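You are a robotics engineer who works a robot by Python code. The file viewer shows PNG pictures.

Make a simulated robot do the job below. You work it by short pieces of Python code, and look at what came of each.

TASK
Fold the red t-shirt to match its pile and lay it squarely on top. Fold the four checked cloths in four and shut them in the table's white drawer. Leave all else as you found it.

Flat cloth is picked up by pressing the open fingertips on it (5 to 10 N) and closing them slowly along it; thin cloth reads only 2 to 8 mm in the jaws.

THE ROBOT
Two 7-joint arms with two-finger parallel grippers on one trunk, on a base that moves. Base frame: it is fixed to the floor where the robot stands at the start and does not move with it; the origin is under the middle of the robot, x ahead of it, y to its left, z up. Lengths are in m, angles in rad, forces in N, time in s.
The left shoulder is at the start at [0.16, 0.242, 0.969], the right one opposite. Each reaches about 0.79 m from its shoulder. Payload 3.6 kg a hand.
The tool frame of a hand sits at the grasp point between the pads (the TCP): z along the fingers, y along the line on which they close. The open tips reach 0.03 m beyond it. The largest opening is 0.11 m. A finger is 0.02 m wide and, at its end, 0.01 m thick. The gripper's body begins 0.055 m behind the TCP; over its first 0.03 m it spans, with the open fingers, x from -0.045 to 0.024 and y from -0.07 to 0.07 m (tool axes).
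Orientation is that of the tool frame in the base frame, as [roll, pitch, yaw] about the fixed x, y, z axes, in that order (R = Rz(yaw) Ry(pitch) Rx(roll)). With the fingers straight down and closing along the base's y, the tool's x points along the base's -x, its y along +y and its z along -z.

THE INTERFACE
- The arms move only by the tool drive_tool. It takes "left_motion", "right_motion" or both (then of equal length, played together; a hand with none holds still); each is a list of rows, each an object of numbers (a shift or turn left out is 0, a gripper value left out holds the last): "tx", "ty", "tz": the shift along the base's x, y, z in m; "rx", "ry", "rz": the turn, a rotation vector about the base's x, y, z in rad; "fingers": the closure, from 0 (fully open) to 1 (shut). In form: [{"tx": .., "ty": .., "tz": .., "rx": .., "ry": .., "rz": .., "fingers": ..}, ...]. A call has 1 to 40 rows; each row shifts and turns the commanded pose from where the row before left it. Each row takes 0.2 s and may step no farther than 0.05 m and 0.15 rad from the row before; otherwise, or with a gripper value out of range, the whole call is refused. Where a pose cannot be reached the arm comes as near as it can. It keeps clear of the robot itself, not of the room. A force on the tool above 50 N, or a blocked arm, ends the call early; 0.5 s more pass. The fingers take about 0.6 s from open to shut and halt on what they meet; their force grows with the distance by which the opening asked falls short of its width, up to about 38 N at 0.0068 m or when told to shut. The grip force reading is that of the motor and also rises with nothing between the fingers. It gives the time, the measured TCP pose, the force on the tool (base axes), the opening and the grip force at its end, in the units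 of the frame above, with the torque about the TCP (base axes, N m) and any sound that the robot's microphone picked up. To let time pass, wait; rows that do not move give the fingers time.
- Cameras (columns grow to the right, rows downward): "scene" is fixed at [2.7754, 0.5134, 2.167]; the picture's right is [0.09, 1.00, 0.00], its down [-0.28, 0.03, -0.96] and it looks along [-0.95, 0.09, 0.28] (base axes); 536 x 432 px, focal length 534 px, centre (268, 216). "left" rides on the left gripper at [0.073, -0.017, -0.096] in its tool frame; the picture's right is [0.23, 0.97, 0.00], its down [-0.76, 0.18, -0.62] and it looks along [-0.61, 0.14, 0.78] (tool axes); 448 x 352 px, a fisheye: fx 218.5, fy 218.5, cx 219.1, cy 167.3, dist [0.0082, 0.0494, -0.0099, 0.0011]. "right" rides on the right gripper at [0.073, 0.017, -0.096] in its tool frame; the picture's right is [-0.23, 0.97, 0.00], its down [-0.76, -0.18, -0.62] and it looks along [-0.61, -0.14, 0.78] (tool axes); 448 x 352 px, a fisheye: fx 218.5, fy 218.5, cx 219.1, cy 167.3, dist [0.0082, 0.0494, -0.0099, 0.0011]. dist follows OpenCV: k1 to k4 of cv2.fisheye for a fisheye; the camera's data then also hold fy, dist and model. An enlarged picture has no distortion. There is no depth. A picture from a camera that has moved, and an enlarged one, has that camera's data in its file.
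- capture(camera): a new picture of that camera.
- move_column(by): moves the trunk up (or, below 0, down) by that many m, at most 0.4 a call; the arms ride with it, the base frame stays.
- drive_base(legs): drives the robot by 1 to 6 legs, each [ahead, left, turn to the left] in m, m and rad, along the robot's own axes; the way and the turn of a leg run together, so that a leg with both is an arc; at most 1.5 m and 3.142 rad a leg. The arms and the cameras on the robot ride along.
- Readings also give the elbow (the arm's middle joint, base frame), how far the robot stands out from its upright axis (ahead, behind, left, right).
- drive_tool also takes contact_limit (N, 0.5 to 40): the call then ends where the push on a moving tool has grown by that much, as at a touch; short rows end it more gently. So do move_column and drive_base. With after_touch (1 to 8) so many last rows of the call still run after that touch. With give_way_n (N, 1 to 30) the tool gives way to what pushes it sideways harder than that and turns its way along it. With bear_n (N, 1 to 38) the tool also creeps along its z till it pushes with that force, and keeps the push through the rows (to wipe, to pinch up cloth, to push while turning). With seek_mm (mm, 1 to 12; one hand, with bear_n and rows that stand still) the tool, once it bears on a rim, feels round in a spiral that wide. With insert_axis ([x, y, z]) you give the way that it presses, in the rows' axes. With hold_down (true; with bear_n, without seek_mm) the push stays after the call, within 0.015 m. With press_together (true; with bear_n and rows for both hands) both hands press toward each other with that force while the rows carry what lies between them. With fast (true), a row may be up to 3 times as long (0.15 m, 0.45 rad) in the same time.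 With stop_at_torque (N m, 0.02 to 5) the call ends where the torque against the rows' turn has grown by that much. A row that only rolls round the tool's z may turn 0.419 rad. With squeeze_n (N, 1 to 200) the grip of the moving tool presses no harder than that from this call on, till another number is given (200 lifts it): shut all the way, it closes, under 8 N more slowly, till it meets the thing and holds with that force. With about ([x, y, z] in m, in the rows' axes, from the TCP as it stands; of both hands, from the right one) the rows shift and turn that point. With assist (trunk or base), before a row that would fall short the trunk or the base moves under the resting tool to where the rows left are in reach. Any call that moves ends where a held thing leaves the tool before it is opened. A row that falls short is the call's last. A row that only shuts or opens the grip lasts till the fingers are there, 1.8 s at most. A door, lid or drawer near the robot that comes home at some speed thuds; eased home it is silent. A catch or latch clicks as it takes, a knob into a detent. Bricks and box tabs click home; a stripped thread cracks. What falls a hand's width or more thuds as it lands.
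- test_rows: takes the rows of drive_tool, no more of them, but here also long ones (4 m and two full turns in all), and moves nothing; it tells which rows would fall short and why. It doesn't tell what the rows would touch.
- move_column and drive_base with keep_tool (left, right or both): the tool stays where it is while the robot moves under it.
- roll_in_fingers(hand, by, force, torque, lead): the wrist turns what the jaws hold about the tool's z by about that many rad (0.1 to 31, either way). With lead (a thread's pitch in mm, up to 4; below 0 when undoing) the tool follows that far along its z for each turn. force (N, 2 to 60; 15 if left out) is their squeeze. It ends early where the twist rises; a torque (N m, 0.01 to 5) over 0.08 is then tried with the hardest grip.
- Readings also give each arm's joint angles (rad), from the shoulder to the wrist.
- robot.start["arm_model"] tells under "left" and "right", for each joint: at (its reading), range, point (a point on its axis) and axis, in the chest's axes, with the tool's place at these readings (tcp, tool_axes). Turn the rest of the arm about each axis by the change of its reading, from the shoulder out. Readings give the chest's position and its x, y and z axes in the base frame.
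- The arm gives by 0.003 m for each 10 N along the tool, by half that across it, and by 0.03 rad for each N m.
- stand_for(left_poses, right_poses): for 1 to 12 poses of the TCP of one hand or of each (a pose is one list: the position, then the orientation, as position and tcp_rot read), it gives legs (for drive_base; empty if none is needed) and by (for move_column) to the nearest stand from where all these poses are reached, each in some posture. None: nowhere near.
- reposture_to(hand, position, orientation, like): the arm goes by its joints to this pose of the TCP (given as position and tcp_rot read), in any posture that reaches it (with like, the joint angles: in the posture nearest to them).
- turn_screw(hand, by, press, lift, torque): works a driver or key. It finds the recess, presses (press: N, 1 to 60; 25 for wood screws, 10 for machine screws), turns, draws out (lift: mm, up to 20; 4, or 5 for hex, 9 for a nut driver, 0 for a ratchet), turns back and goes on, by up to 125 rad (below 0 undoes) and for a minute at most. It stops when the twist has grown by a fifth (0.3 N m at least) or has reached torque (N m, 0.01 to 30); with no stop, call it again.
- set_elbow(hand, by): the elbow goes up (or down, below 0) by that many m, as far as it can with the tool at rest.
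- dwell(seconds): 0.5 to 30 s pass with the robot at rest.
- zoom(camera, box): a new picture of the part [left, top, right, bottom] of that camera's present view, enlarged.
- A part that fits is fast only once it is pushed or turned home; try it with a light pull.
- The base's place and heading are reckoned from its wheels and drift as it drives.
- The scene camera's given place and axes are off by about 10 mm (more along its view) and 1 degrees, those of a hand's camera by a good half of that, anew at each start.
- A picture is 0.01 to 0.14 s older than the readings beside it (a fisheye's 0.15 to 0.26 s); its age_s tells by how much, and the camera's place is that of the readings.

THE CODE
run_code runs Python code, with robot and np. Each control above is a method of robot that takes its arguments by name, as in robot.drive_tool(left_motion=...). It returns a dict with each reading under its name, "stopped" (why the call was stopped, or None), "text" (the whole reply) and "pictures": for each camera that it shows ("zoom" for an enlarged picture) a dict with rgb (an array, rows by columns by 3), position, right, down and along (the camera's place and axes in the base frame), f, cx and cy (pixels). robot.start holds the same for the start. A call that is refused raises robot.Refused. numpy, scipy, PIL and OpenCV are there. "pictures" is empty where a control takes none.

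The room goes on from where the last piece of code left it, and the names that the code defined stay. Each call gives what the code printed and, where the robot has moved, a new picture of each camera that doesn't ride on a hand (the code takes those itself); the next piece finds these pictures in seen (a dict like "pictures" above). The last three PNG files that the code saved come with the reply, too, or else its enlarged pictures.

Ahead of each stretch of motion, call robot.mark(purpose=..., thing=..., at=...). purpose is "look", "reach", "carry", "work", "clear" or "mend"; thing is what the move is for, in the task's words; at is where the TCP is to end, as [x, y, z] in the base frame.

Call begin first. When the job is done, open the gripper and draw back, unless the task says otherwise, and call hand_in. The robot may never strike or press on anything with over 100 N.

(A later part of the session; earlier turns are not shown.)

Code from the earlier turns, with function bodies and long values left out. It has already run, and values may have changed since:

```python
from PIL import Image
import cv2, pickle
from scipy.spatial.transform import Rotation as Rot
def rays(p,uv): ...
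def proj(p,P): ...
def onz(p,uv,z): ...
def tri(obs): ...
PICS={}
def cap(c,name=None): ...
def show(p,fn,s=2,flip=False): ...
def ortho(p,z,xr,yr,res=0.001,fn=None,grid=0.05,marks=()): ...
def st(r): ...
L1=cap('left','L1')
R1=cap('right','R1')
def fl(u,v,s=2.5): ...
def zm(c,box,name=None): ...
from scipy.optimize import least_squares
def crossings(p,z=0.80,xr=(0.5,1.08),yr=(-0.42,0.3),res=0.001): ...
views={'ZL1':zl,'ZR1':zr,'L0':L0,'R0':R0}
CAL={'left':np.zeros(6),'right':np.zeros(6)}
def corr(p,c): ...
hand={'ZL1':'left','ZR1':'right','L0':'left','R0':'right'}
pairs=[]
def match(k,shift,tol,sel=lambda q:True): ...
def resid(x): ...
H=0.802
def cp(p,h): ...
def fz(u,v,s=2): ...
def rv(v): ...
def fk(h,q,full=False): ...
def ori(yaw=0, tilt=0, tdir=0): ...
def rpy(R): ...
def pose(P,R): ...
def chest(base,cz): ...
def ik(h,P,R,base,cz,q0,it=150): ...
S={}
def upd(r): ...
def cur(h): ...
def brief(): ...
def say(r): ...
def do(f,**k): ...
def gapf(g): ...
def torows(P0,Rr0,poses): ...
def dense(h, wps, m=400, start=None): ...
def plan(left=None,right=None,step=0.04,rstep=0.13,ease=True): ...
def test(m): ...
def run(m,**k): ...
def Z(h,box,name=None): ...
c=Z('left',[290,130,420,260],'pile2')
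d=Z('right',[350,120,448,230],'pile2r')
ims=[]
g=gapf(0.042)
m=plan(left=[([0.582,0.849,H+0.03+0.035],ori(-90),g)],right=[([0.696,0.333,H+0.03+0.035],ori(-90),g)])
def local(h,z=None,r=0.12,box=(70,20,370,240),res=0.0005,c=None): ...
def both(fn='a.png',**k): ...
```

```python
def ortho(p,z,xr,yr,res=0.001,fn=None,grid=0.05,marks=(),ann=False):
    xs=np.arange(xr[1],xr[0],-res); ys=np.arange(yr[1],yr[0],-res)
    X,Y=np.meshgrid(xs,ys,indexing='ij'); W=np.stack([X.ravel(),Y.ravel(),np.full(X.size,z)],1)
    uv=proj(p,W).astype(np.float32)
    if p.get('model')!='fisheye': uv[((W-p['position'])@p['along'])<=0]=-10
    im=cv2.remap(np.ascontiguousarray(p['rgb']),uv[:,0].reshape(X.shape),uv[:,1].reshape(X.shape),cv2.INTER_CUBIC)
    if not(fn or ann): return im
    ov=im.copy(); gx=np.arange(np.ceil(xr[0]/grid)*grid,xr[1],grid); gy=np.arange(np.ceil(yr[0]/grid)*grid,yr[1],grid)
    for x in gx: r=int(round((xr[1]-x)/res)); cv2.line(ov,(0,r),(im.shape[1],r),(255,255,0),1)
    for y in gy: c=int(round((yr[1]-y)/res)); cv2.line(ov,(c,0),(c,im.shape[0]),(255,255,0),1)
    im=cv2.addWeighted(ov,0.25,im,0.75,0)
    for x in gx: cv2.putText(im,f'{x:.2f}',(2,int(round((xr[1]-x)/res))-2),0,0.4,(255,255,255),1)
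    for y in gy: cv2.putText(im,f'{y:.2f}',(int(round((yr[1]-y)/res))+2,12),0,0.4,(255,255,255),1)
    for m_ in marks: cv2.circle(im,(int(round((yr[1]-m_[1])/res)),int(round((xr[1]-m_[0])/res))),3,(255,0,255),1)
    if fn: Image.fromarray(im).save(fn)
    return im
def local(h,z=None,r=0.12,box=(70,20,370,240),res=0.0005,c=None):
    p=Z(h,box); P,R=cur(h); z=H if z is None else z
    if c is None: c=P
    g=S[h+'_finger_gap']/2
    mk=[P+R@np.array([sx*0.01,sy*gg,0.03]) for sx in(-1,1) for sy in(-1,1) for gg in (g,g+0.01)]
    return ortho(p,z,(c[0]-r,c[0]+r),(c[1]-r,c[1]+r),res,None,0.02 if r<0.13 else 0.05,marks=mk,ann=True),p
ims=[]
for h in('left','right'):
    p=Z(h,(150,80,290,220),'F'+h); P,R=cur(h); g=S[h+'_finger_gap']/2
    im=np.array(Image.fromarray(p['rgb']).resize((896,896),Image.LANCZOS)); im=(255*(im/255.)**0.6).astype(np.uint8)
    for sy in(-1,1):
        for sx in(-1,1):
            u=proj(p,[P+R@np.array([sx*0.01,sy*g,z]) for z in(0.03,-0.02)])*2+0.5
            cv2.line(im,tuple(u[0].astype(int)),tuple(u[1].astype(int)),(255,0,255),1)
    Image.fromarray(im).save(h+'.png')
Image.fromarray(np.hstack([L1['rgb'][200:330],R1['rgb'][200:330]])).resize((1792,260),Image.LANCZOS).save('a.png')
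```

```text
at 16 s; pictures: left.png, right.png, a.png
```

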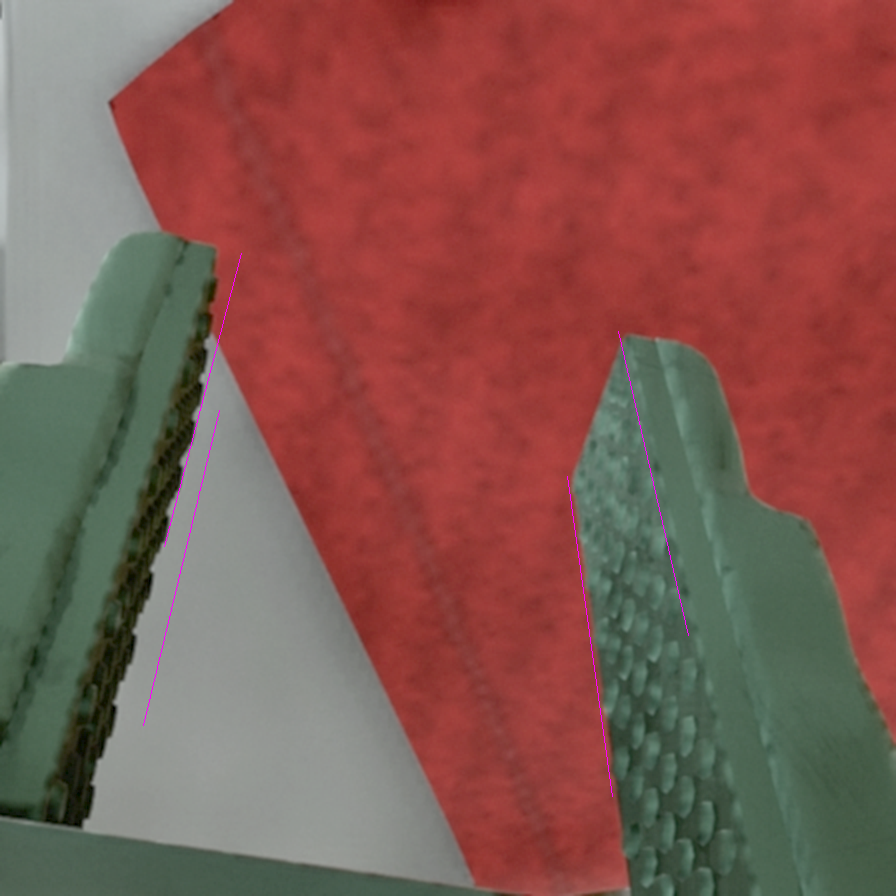

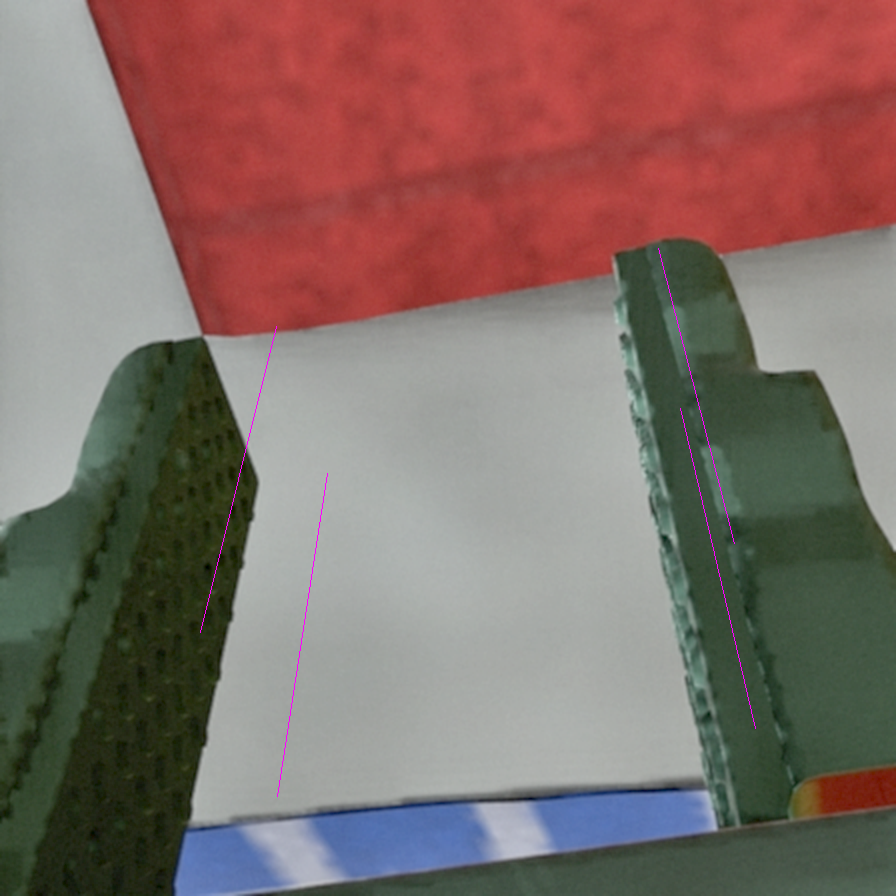

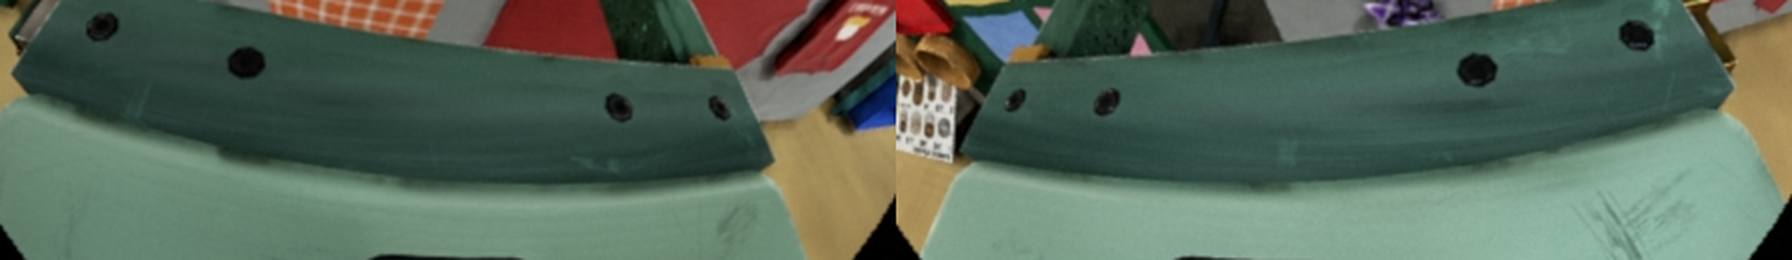

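```python
def pz(u,v): return ((u-0.5)/2,(v-0.5)/2)
def tcp_of(r,h): return np.array(r[h+'_position']),Rot.from_euler('xyz',r[h+'_tcp_rot']).as_matrix()
for k,h in(('L0','left'),('R0','right')): PICS[k]['tcp']=tcp_of(robot.start,h); PICS[k]['hand']=h
for k in views: PICS[k]['hand']=hand[k]
TOOLOBS=[('Fleft',pz(217,247),'tip',(1,-1,0.0419)),('Fleft',pz(627,335),'tip',(1,1,0.0419)),('Fleft',pz(573,482),'tip',(-1,1,0.0419)),
('Fright',pz(203,336),'tip',(1,-1,0.0419)),('Fright',pz(258,483),'tip',(-1,-1,0.0419)),('Fright',pz(614,255),'tip',(1,1,0.0419)),
('L0',pz(258,210),'tip',(1,-1,0.1101)),('L0',pz(591,281),'tip',(1,1,0.1101)),('R0',pz(266,281),'tip',(1,-1,0.1101)),('R0',pz(605,212),'tip',(1,1,0.1101))]
for k,L in(('L0',[(101,426),(246,462),(619,507),(719,507)]),('R0',[(119,500),(210,501),(581,470),(740,434)])):
    for uv,(sg,i) in zip(L,[(-1,1),(-1,0),(1,0),(1,1)]): TOOLOBS.append((k,pz(*uv),'screw',(sg,i)))
PAIRS=[(a_,ua,b_,ub,0.0015) for a_,ua,b_,ub in pairs]
L2c,R2c=cp(PICS['L2'],'left'),cp(PICS['R2'],'right')
for k,q,hem,tip in(('L2',L2c,(0.667,0.316),(0.545,0.857)),('R2',R2c,(0.668,0.317),(0.547,0.857))):
    PAIRS.append((k,proj(q,[*hem,H])[0],'Fright',pz(203,336),0.002)); PAIRS.append((k,proj(q,[*tip,H])[0],'Fleft',pz(110,103),0.002))
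for pl,pr in(((0.628,0.722),(0.629,0.722)),((0.851,0.220),(0.850,0.217)),((0.536,0.228),(0.536,0.226))):
    PAIRS.append(('L2',proj(L2c,[*pl,H])[0],'R2',proj(R2c,[*pr,H])[0],0.002))
def resid(x):
    c={'left':x[:6],'right':x[6:12]}; h=x[12]; V={}
    def v(k):
        if k not in V: V[k]=corr(PICS[k],c[PICS[k]['hand']])
        return V[k]
    r=[]
    for a_,ua,b_,ub,sg in PAIRS: r+=list((onz(v(a_),ua,h)-onz(v(b_),ub,h))[0,:2]/sg)
    for k,uv,kind,ar in TOOLOBS:
        P,R=PICS[k]['tcp']
        X=np.array([ar[0]*x[13],ar[1]*(ar[2]/2+x[14]),x[15]]) if kind=='tip' else np.array([x[16],ar[0]*x[17+ar[1]],x[19]])
        d=rays(v(k),uv)[0]; e=P+R@X-v(k)['position']; r+=list((e-d*(d@e))/0.0004)
    r+=list(x[:3]/0.008)+list(x[3:6]/0.004)+list(x[6:9]/0.008)+list(x[9:12]/0.004)+[(x[13]-0.01)/0.0005,x[14]/0.002,(x[15]-0.03)/0.001,(x[16]-0.024)/0.002]
    return np.array(r)
s=least_squares(resid,np.r_[CAL['left'],CAL['right'],0.802,0.01,0.001,0.03,0.024,0.03,0.055,-0.065],loss='soft_l1'); print(s.x.round(4),np.median(abs(s.fun)))
print(s.fun[2*len(pairs):].round(1))
CAL['left']=s.x[:6];CAL['right']=s.x[6:12]
pa,pb=both()
```

```text
[-7.800e-03  6.300e-03  5.900e-03  3.400e-03  3.000e-04  2.800e-03
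 -2.800e-03 -1.700e-02 -1.420e-02  4.400e-03 -2.000e-04  4.600e-03
  8.006e-01  1.010e-02  1.300e-03  2.970e-02  2.340e-02  2.600e-02
  4.730e-02 -6.450e-02] 0.4119136031260906
[ 3.1 -1.7  0.8  0.6  3.6 -1.2  2.   0.9 -0.6 -0.4  0.3  2.1  0.1  1.
 -2.  -1.2  0.7 -1.2 -0.7 -0.  -1.1 -1.3  0.5 -0.7  2.2 -0.8  0.1  0.7
 -0.5  0.1  2.6 -1.3  1.5 -0.8  1.  -1.8  0.4 -0.7  0.9  2.9 -1.4  1.2
  0.2  0.6  0.1 -0.1  0.2 -0.1 -0.1 -0.1 -1.   0.8 -0.6 -1.3  0.7 -0.6
  0.5  0.7 -0.9  0.2  0.1  0.1  0.5 -0.6  0.6  0.8  0.1  1.4 -1.   0.8
  0.7  0.8  0.1  0.7 -0.4 -2.1 -1.8  1.1 -0.   1.2  0.3  0.7 -0.3 -0.3]
at 16 s; pictures: a.png, raw.png
```

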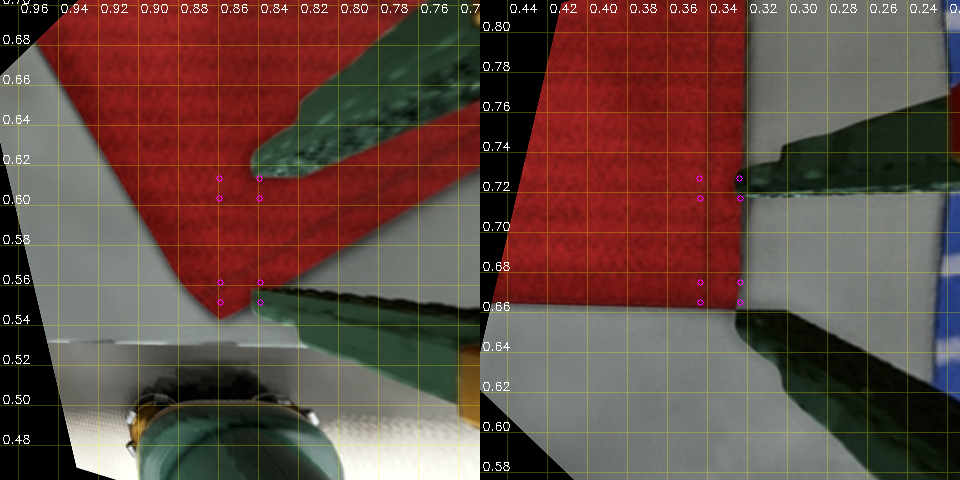

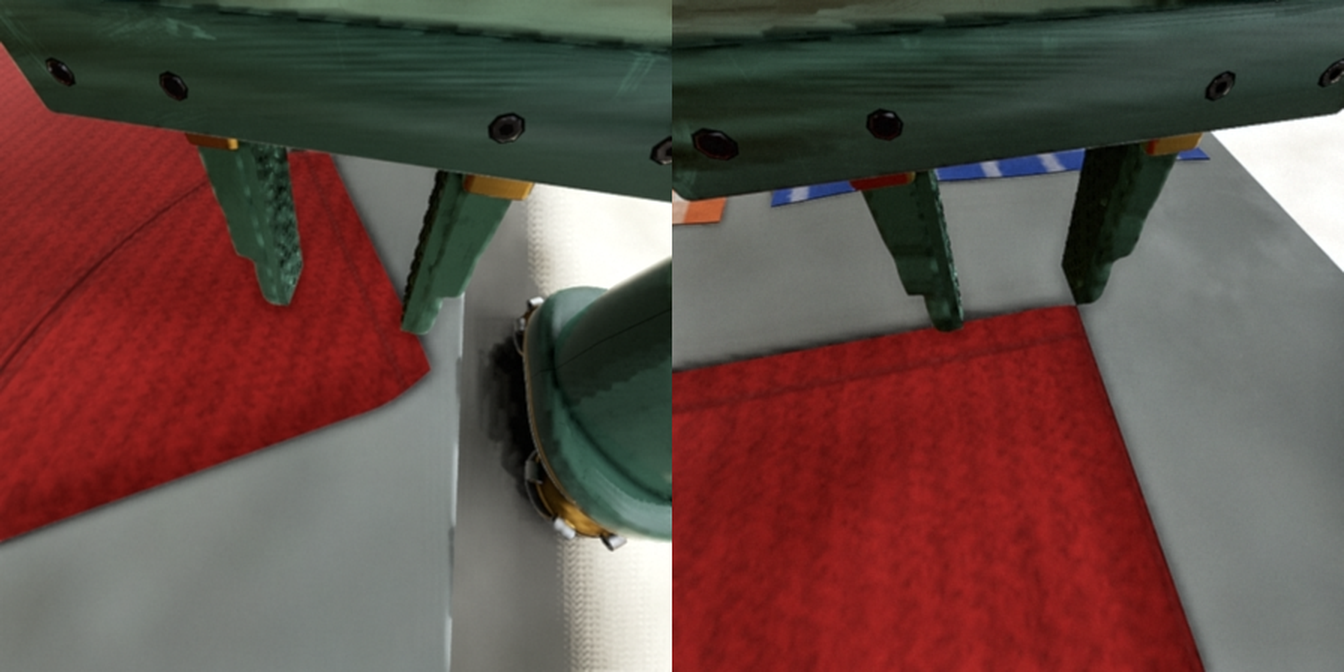

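```python
H=0.801
m=plan(left=[([0.577,0.854,H+0.036],ori(-90),None)],right=[([0.688,0.338,H+0.036],ori(-90),None)],step=0.02)
run(m)
def pinch(hands,g0,N=7,n=6,wait=3):
    rows=[{} for _ in range(wait)]+[{'fingers':gapf(g0*(1-(i+1)/n))} for i in range(n)]+[{'fingers':1.0}]
    return do('drive_tool',**{h+'_motion':[dict(r) for r in rows] for h in hands},bear_n=N)
r=do('drive_tool',left_motion=[{},{}],right_motion=[{},{}],bear_n=7); brief()
r=pinch(('left','right'),0.042,wait=0); brief()
pa,pb=both()
```

```text
left joints allow a turn about the tool's z of: [2.967, -3.316] | right joints allow a turn about the tool's z of: [4.887, -1.396]
left joints allow a turn about the tool's z of: [2.967, -3.316] | right joints allow a turn about the tool's z of: [4.887, -1.396]
left [0.5771 0.854  0.8351] z [ 0. -0. -1.] yaw -89.9 F [-0.1, 0.0, 6.1] gap 0.0419 grip 0.0 q [ 1.59  0.8  -1.48  1.62  1.99 -1.82 -0.18] el [0.36 1.04 1.05]
right [0.6885 0.3385 0.8369] z [ 0.01  0.   -1.  ] yaw -90.3 F [-1.1, -0.3, 5.6] gap 0.0419 grip 0.0 q [ 1.65  0.48 -1.5   0.92 -2.24  1.79 -1.68] el [0.42 0.24 1.05]
t 18.0 base [0.0222, 0.5981, 0.002] chest [0.1083, 0.5991, 1.1013] stopped None
left joints allow a turn about the tool's z of: [2.967, -3.316] | right joints allow a turn about the tool's z of: [4.887, -1.396]
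left [0.5768 0.8535 0.8352] z [ 0.01 -0.   -1.  ] yaw -90.1 F [0.7, 0.5, 6.6] gap 0.0037 grip 37.9 q [ 1.59  0.8  -1.48  1.63  1.98 -1.82 -0.18] el [0.36 1.05 1.05]
right [0.6882 0.3385 0.8369] z [ 0.01  0.   -1.  ] yaw -90.5 F [1.1, 0.0, 7.0] gap 0.007 grip 4.3 q [ 1.65  0.48 -1.5   0.93 -2.24  1.78 -1.66] el [0.42 0.24 1.05]
t 24.9 base [0.0222, 0.5981, 0.002] chest [0.1084, 0.5991, 1.1012] stopped None
at 25 s; pictures: scene, a.png, raw.png
```

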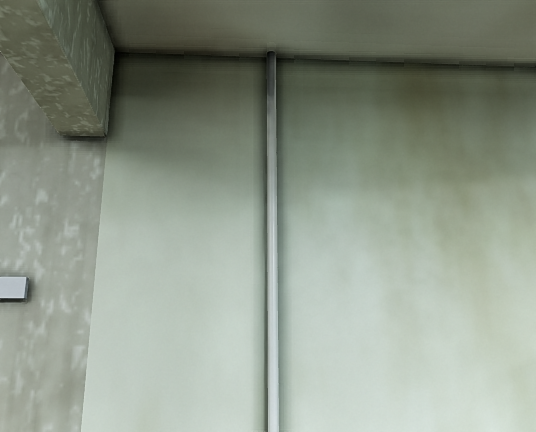

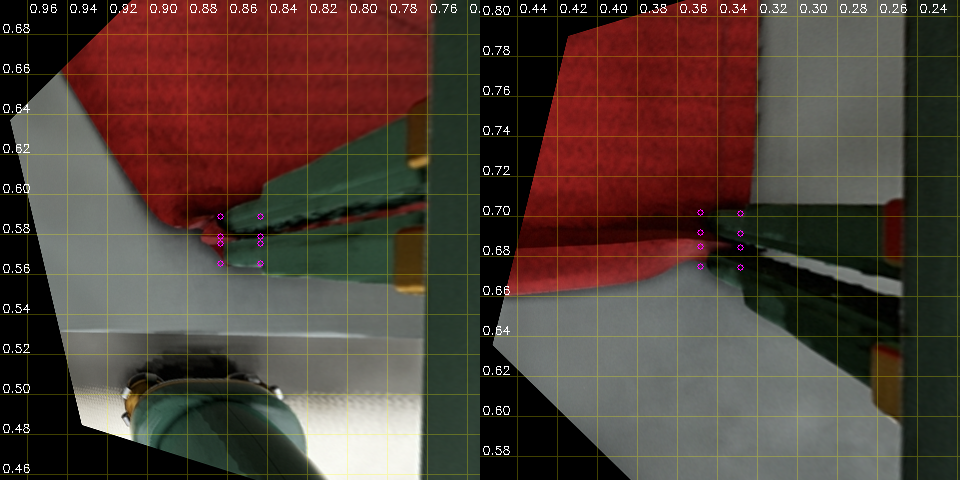

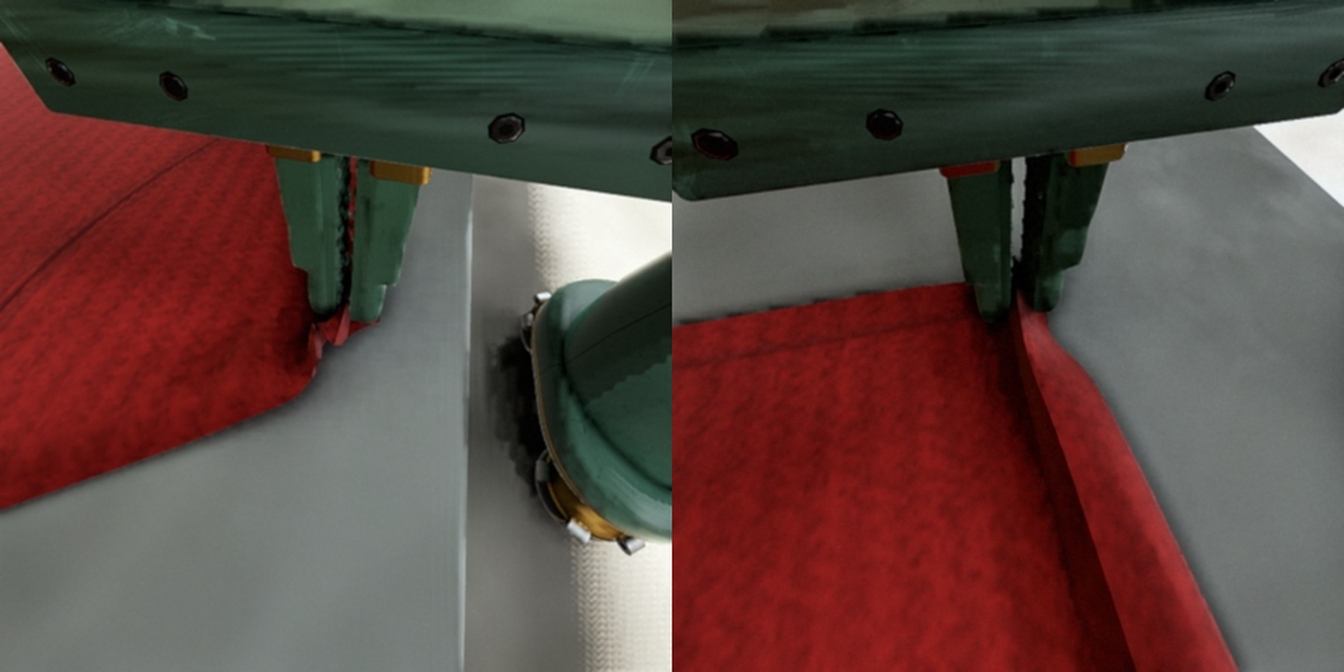

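```python
do('drive_tool',left_motion=[{'fingers':1.0}],right_motion=[{'fingers':1.0}]); brief()
if 0.0015<S['right_finger_gap']<0.009:
    robot.mark(purpose='work',thing='red t-shirt: draw it within reach and fold the near side',at=[0.385,0.854,0.85])
    m=plan(left=[([0.55,0.854,H+0.048],ori(-90),None),([0.385,0.854,H+0.048],ori(-90),None)],right=[([0.661,0.338,H+0.046],ori(-90),None),([0.496,0.338,H+0.046],ori(-90),None)],step=0.02)
    t=test(m)
    if 'every row' in t['text']:
        run(m); brief()
        pa=Z('left',(0,0,448,240)); pb=Z('right',(0,0,448,240))
        Image.fromarray(np.hstack([pa['rgb'][::-1,::-1],pb['rgb'][::-1,::-1]])).resize((1600,800),Image.LANCZOS).save('raw.png')
        ortho(pa,H,(0.3,1.3),(0.2,1.2),0.00125,'a.png',0.1)
```

```text
left joints allow a turn about the tool's z of: [2.967, -3.316] | right joints allow a turn about the tool's z of: [4.887, -1.396]
left [0.5768 0.8535 0.8352] z [ 0.01 -0.   -1.  ] yaw -90.1 F [0.7, 0.4, 6.5] gap 0.0037 grip 38.1 q [ 1.59  0.8  -1.48  1.63  1.98 -1.82 -0.18] el [0.36 1.05 1.05]
right [0.6882 0.3385 0.8369] z [ 0.01  0.   -1.  ] yaw -90.5 F [0.9, 0.1, 7.0] gap 0.007 grip 4.3 q [ 1.65  0.48 -1.5   0.93 -2.24  1.78 -1.66] el [0.42 0.24 1.05]
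t 25.2 base [0.0222, 0.5981, 0.002] chest [0.1084, 0.5991, 1.1012] stopped None
11 rows: every row is in reach
left joints allow a turn about the tool's z of: [3.316, -2.793] | right joints allow a turn about the tool's z of: [4.538, -1.92]
left [0.3847 0.8542 0.8446] z [-0.  0. -1.] yaw -90.0 F [0.3, -0.3, -0.1] gap 0.0037 grip 38.3 q [ 1.56  1.18 -1.56  2.43  1.92 -1.82  0.26] el [0.27 1.12 1.06]
right [0.4954 0.3375 0.8441] z [-0.01 -0.   -1.  ] yaw -89.7 F [0.3, -0.1, 0.0] gap 0.0038 grip 37.9 q [ 1.57  1.   -1.49  2.   -2.31  1.84 -1.15] el [0.32 0.11 1.05]
t 27.8 base [0.0223, 0.5981, 0.002] chest [0.1093, 0.5991, 1.1014] stopped None
at 28 s; pictures: scene, raw.png, a.png
```

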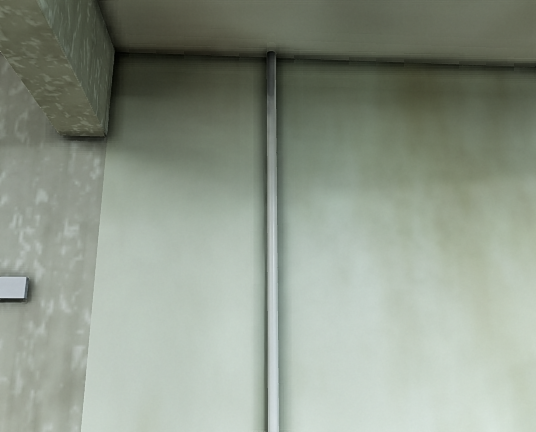

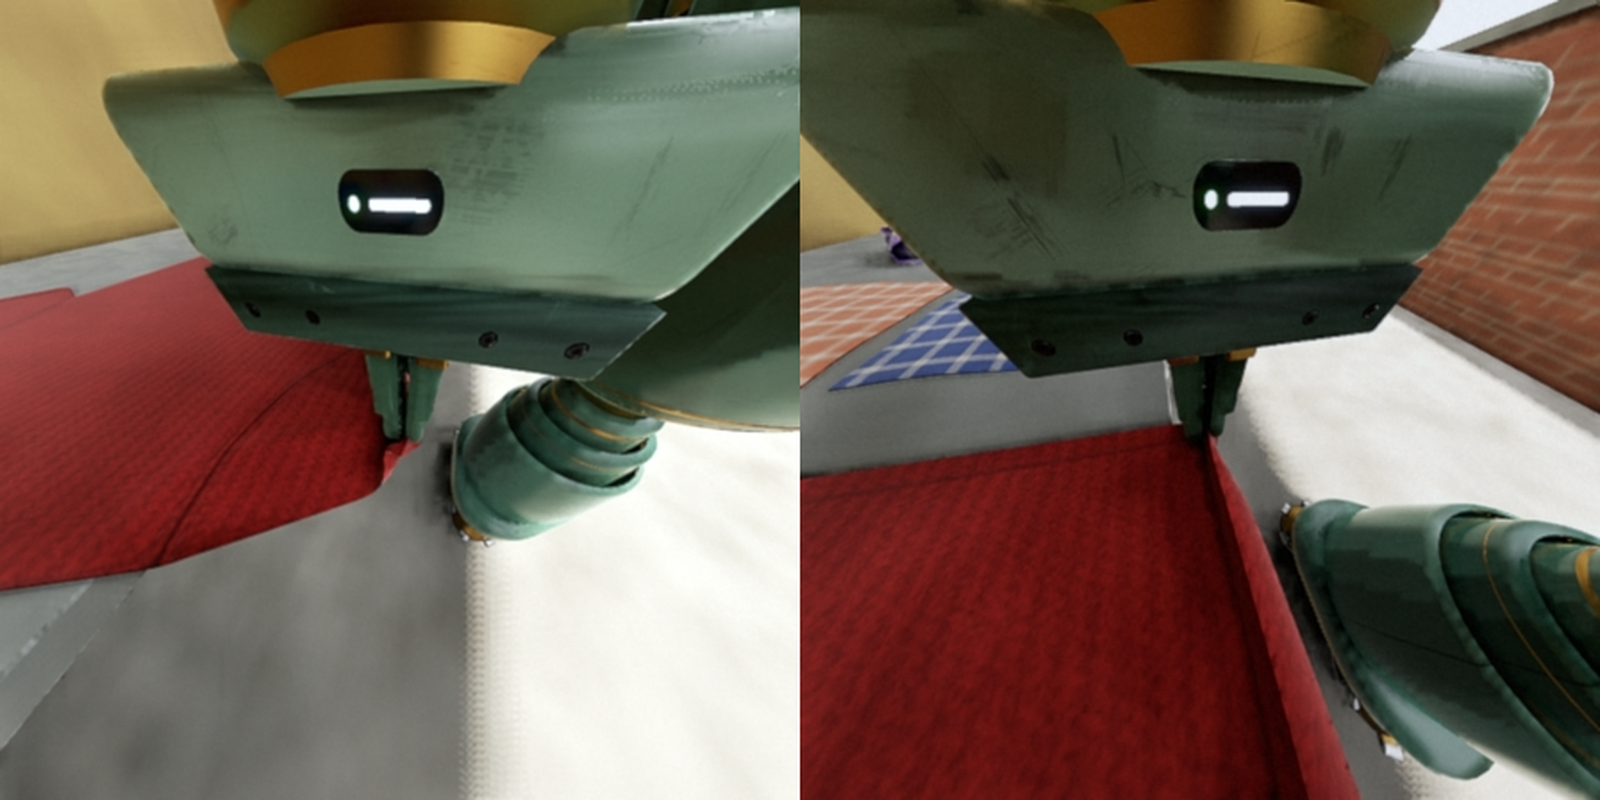

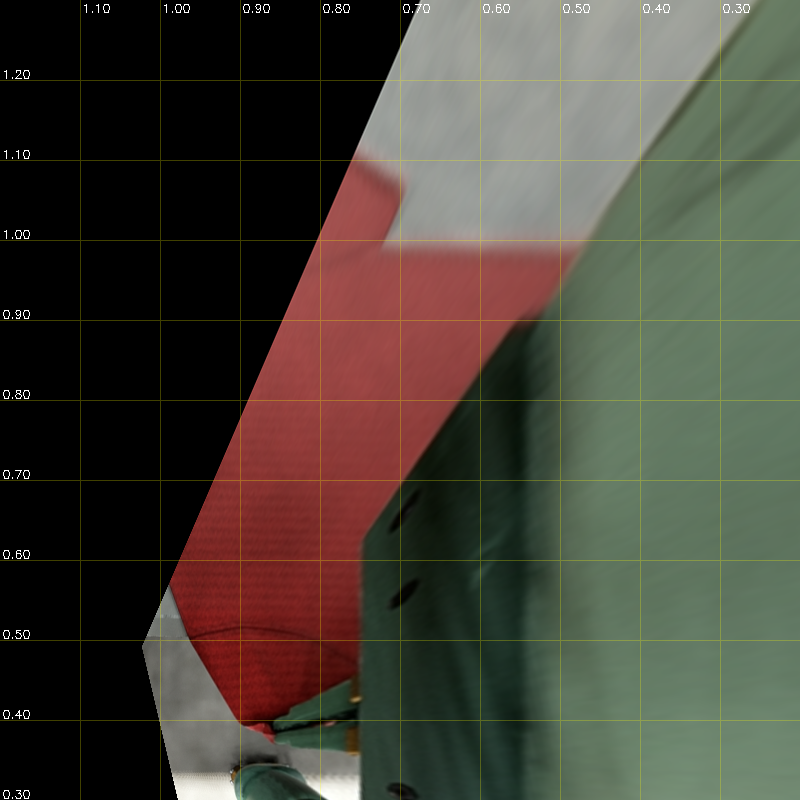

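```python
def tipw(tip,R,f=None): return (np.array(tip,float)-0.03*R[:,2],R,f)
def tip(h):
    P,R=cur(h); return P+0.03*R[:,2]
def arc(p0,p1,hgt,angs,yaw,tilt0,tilt1,tdir):
    # tip path from p0 to p1 over a half ellipse; tilt grows with the angle
    p0=np.array(p0,float);p1=np.array(p1,float);w=[]
    for a in angs:
        s_=(1-np.cos(np.radians(a)))/2; p=p0+(p1-p0)*s_; p[2]+=hgt*np.sin(np.radians(a))
        w.append(tipw(p,ori(yaw,tilt0+(tilt1-tilt0)*a/180,tdir)))
    return w
A=dict(left=([0.385,0.854,H+0.014],[0.757,0.851,H+0.02],0.135),right=([0.496,0.338,H+0.013],[0.620,0.336,H+0.02],0.04))
m=plan(**{h:arc(*A[h],(25,50,70,90),-90,0,30,180) for h in A},step=0.03)
t=test(m)
if 'every row' in t['text']:
    run(m); brief()
    do('drive_base',legs=[[0.19,0,0]],keep_tool='both'); brief()
    pa=Z('left',(0,0,448,240)); pb=Z('right',(0,0,448,240))
    Image.fromarray(np.hstack([pa['rgb'][::-1,::-1],pb['rgb'][::-1,::-1]])).resize((1600,800),Image.LANCZOS).save('raw.png')
    ortho(pa,H,(0.4,1.3),(0.2,1.2),0.00125,'a.png',0.1)
```

```text
10 rows: every row is in reach
left joints allow a turn about the tool's z of: [3.316, -3.316] | right joints allow a turn about the tool's z of: [4.887, -1.396]
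left [0.5792 0.8523 0.982 ] z [-0.26 -0.   -0.97] yaw -90.1 F [-0.5, -0.2, -0.1] gap 0.0035 grip 38.1 q [ 1.96  0.66 -1.6   1.35  2.74 -2.37  0.04] el [0.39 1.01 1.14]
right [0.5665 0.3376 0.8862] z [-0.26 -0.   -0.97] yaw -90.0 F [0.0, 0.5, -0.1] gap 0.0038 grip 38.4 q [ 1.77  0.74 -1.6   1.45 -2.15  2.12 -1.57] el [0.38 0.17 1.09]
t 31.2 base [0.0222, 0.5981, 0.002] chest [0.1095, 0.5991, 1.1014] stopped None
left [0.5762 0.8547 0.9824] z [-0.26 -0.   -0.97] yaw -89.8 F [-0.4, -0.1, 0.0] gap 0.0035 grip 38.1 q [ 2.08  1.07 -1.63  2.23  2.78 -2.16  0.36] el [0.48 1.11 1.14]
right [0.5668 0.3395 0.8865] z [-0.26 -0.   -0.96] yaw -89.6 F [0.4, 0.4, -0.7] gap 0.0038 grip 38.1 q [ 1.62  1.15 -1.46  2.3  -2.13  2.08 -1.11] el [0.47 0.09 1.07]
t 35.5 base [0.2124, 0.6021, 0.006] chest [0.2986, 0.6008, 1.1005] stopped None
at 36 s; pictures: scene, raw.png, a.png
```

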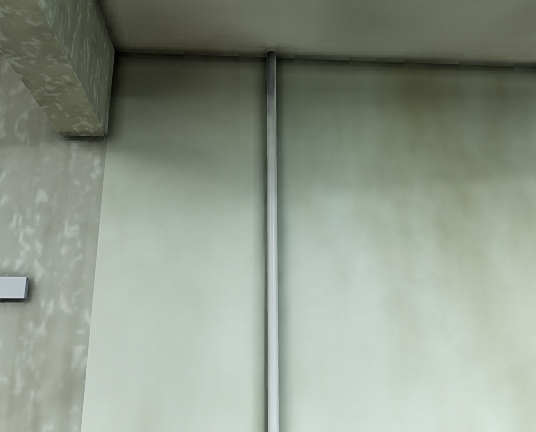

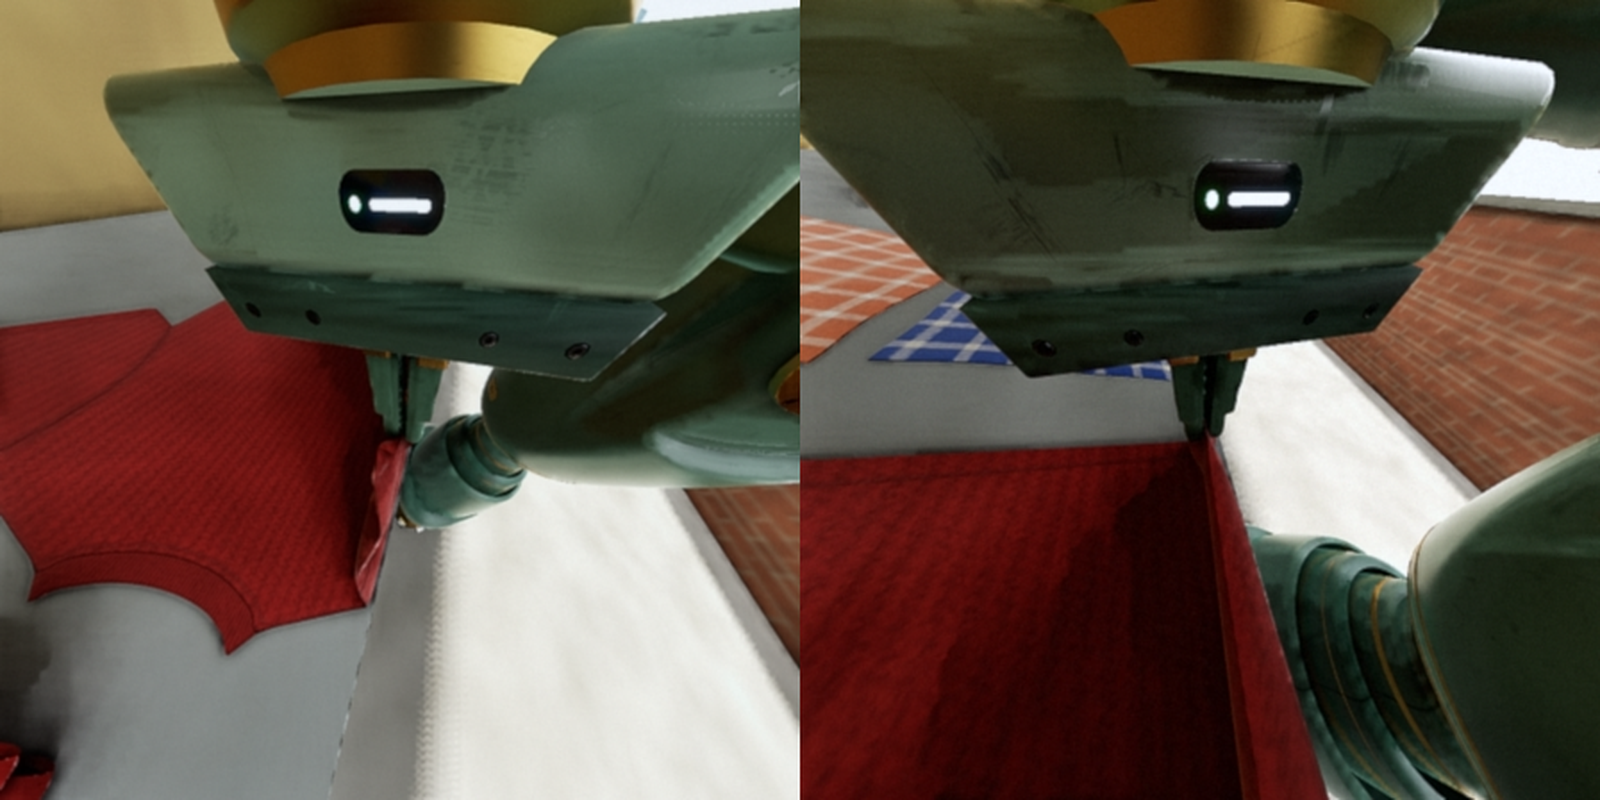

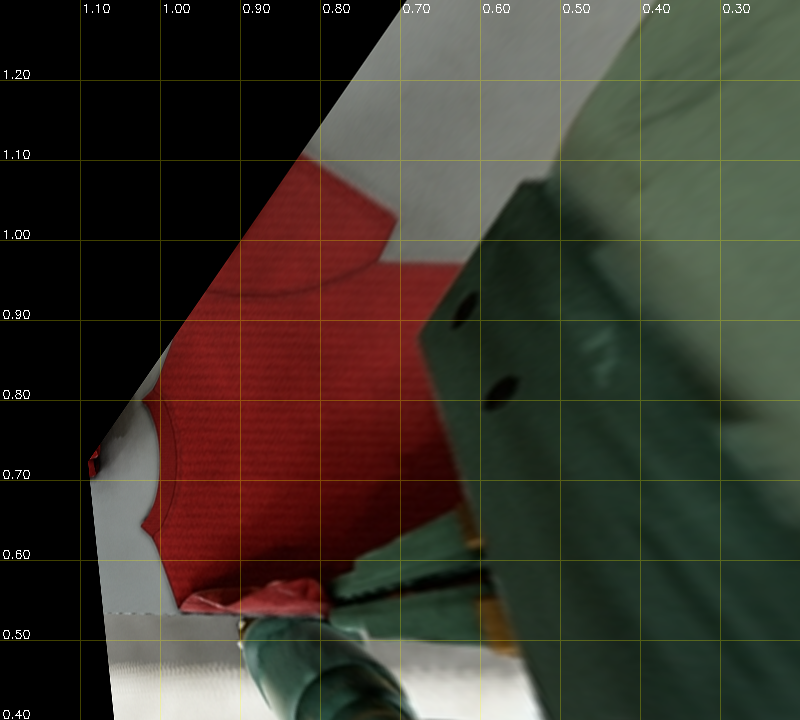

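```python
m=plan(**{h:arc(*A[h],(115,140,160,180),-90,0,30,180) for h in A},step=0.03)
t=test(m)
def wide(fn='raw.png',box=(0,0,448,240)):
    pa=Z('left',box); pb=Z('right',box)
    Image.fromarray(np.hstack([pa['rgb'][::-1,::-1],pb['rgb'][::-1,::-1]])).resize((1500,750),Image.LANCZOS).save(fn)
    return pa,pb
if 'every row' in t['text']:
    run(m); brief()
    pa,pb=wide()
    both(r=0.16,box=(20,20,420,240),res=0.0006)
    wide()
```

```text
10 rows: every row is in reach
left joints allow a turn about the tool's z of: [3.142, -3.316] | right joints allow a turn about the tool's z of: [4.887, -1.571]
left [0.7713 0.8509 0.8469] z [-0.5  -0.   -0.87] yaw -90.0 F [-0.7, 0.0, 0.6] gap 0.0035 grip 37.5 q [ 1.7   0.47 -1.66  0.97  2.7  -2.36 -0.17] el [0.6  0.96 1.06]
right [0.634  0.3361 0.8472] z [-0.5  -0.   -0.87] yaw -90.2 F [0.5, 0.1, 0.2] gap 0.0037 grip 37.3 q [ 1.63  0.92 -1.6   1.8  -2.08  2.19 -1.42] el [0.53 0.13 1.06]
t 38.6 base [0.2123, 0.602, 0.006] chest [0.2977, 0.6009, 1.1007] stopped None
at 39 s; pictures: scene, a.png, raw.png
```

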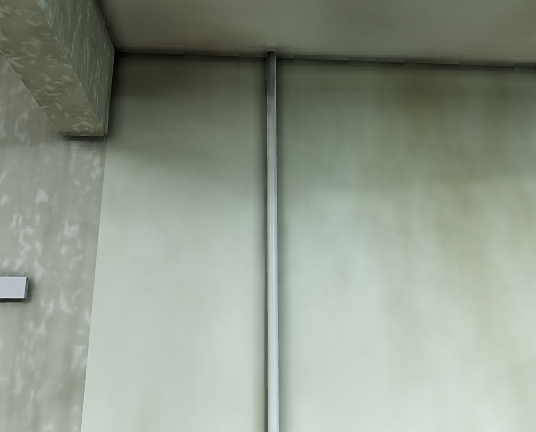

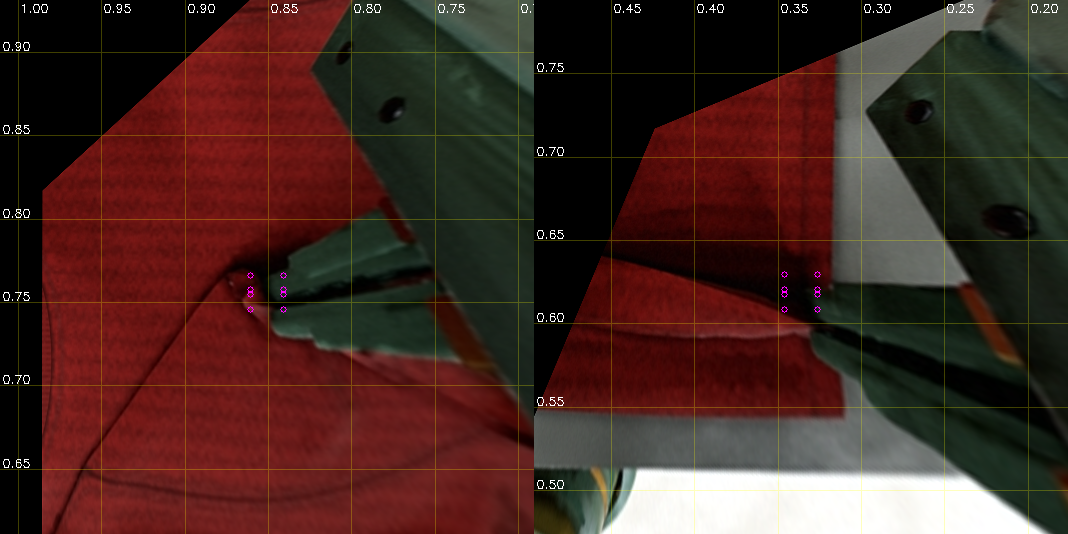

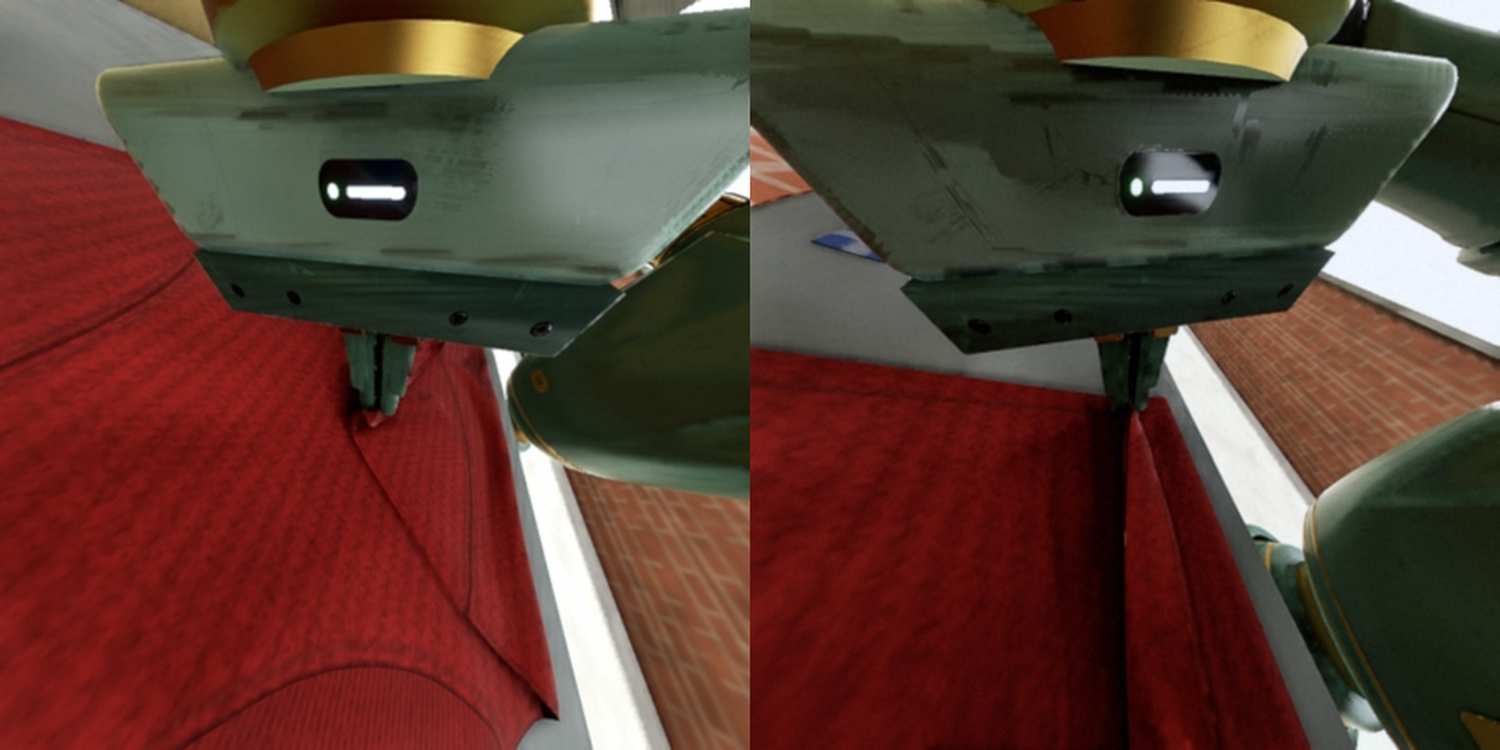

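```python
robot.mark(purpose='clear',thing='red t-shirt',at=[0.82,0.851,0.88])
g=gapf(0.042)
m=plan(left=[tipw([0.762,0.851,H+0.024],ori(-90,25,180),gapf(0.025)),tipw([0.80,0.851,H+0.024],ori(-90,10,180),g),tipw([0.835,0.851,H+0.05],ori(-90,0,180),g)],
       right=[tipw([0.625,0.336,H+0.024],ori(-90,25,180),gapf(0.025)),tipw([0.665,0.336,H+0.022],ori(-90,10,180),g),tipw([0.715,0.336,H+0.05],ori(-90,0,180),g)],step=0.015)
run(m); brief()
both(r=0.2,box=(20,20,420,240),res=0.0007,z=H+0.006)
wide();
```

```text
left joints allow a turn about the tool's z of: [2.967, -3.665] | right joints allow a turn about the tool's z of: [4.538, -1.92]
left [0.8354 0.8507 0.8813] z [-0.01 -0.   -1.  ] yaw -89.9 F [-0.1, -0.1, -0.3] gap 0.0416 grip 0.0 q [ 1.68  0.6  -1.43  1.24  2.1  -1.96 -0.3 ] el [0.59 1.   1.07]
right [0.7158 0.3365 0.8813] z [-0.  0. -1.] yaw -90.0 F [0.0, -0.4, -0.2] gap 0.0418 grip 0.2 q [ 1.67  0.96 -1.47  1.9  -2.27  1.93 -1.26] el [0.52 0.12 1.07]
t 40.8 base [0.2123, 0.602, 0.006] chest [0.298, 0.6008, 1.1006] stopped None
at 41 s; pictures: scene, a.png, raw.png
```

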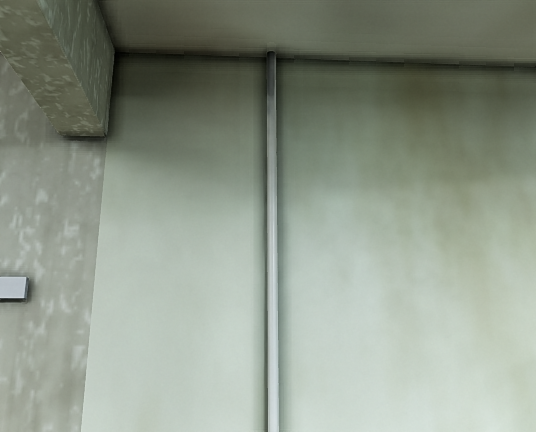

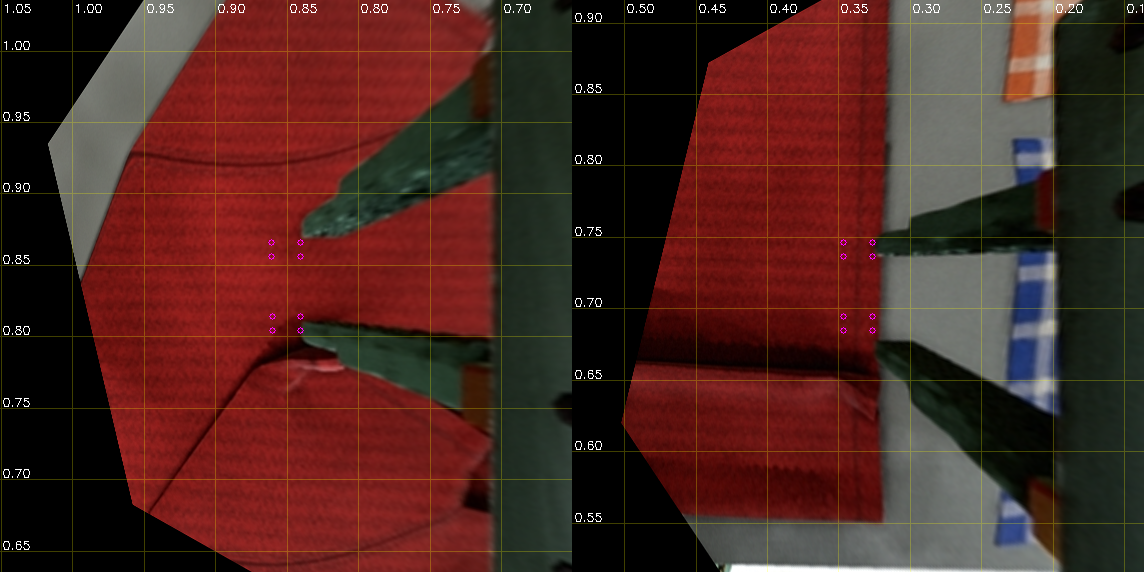

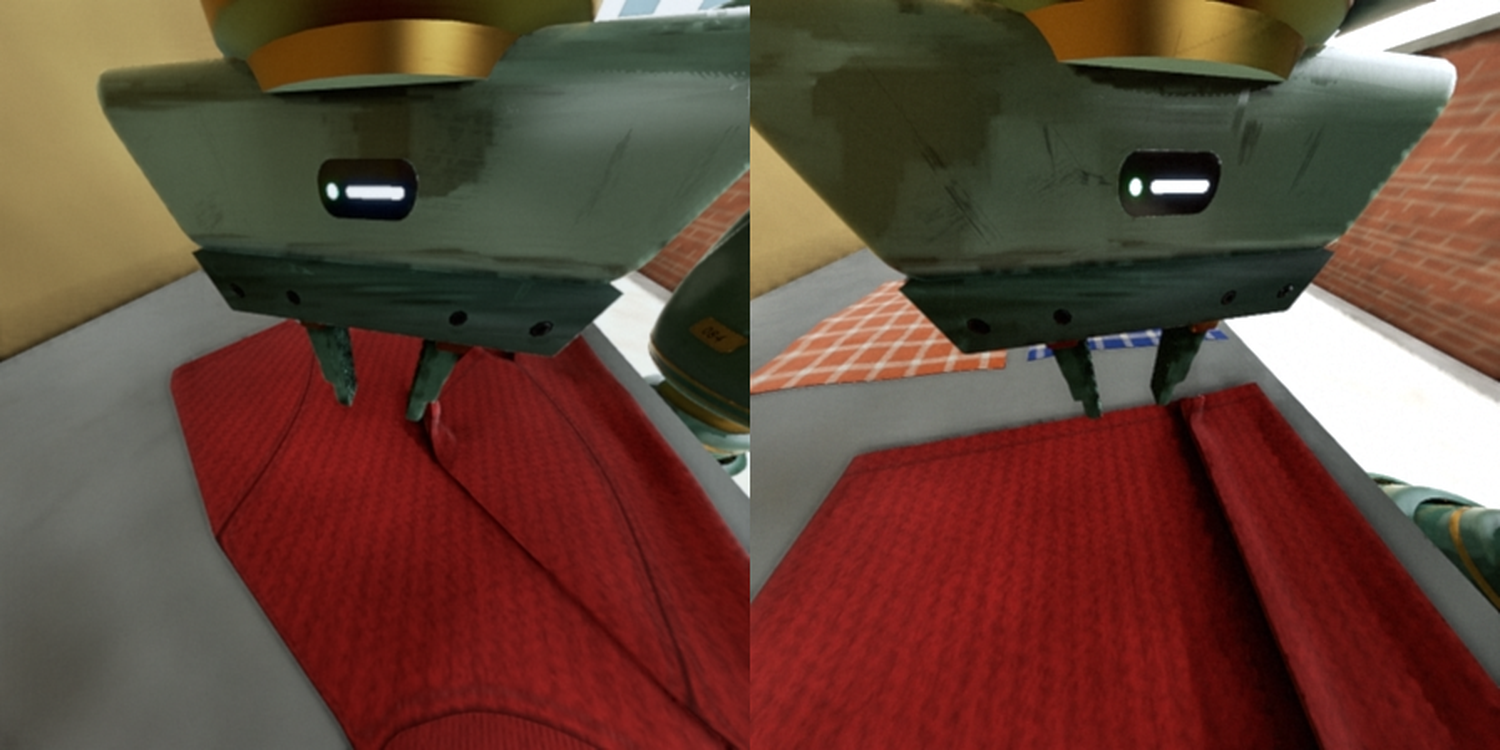

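```python
pa=Z('left',(0,0,448,240)); pb=Z('right',(0,0,448,240))
ortho(pa,H+0.004,(0.45,1.25),(0.25,1.1),0.001,'a.png',0.05)
e=Z('left',(0,100,90,260)); show(e,'b.png',2,True); print(e['f'],e['cx'],e['cy'])
im=np.array(Image.open('b.png')); bx,by=S['robot x, y, heading'][:2]
for rr,col in((0.1,(255,0,255)),(0.15,(0,255,255))):
    for zz_ in(0.8,0.9):
        u=proj(e,[[bx+rr*np.cos(a_),by+rr*np.sin(a_),zz_] for a_ in np.linspace(0,6.28,90)])
        for q in u: cv2.circle(im,(int(896-q[0]*2),int(896-q[1]*2)),1,col,1)
Image.fromarray(im).save('b.png')
ortho(pb,H+0.004,(0.45,1.25),(0.1,0.6),0.001,'c.png',0.05)
print(robot.stand_for(left_poses=[pose([1.085,0.84,0.835],ori(-90))],right_poses=[pose([0.935,0.325,0.835],ori(-90))])['text'])
```

```text
403.6 669.2 184.4
legs: [[0.225, 0.0, 0.0], [0.0, 0.0, -0.262]]
by: 0.1
at 41 s; pictures: scene, a.png, b.png, c.png
```

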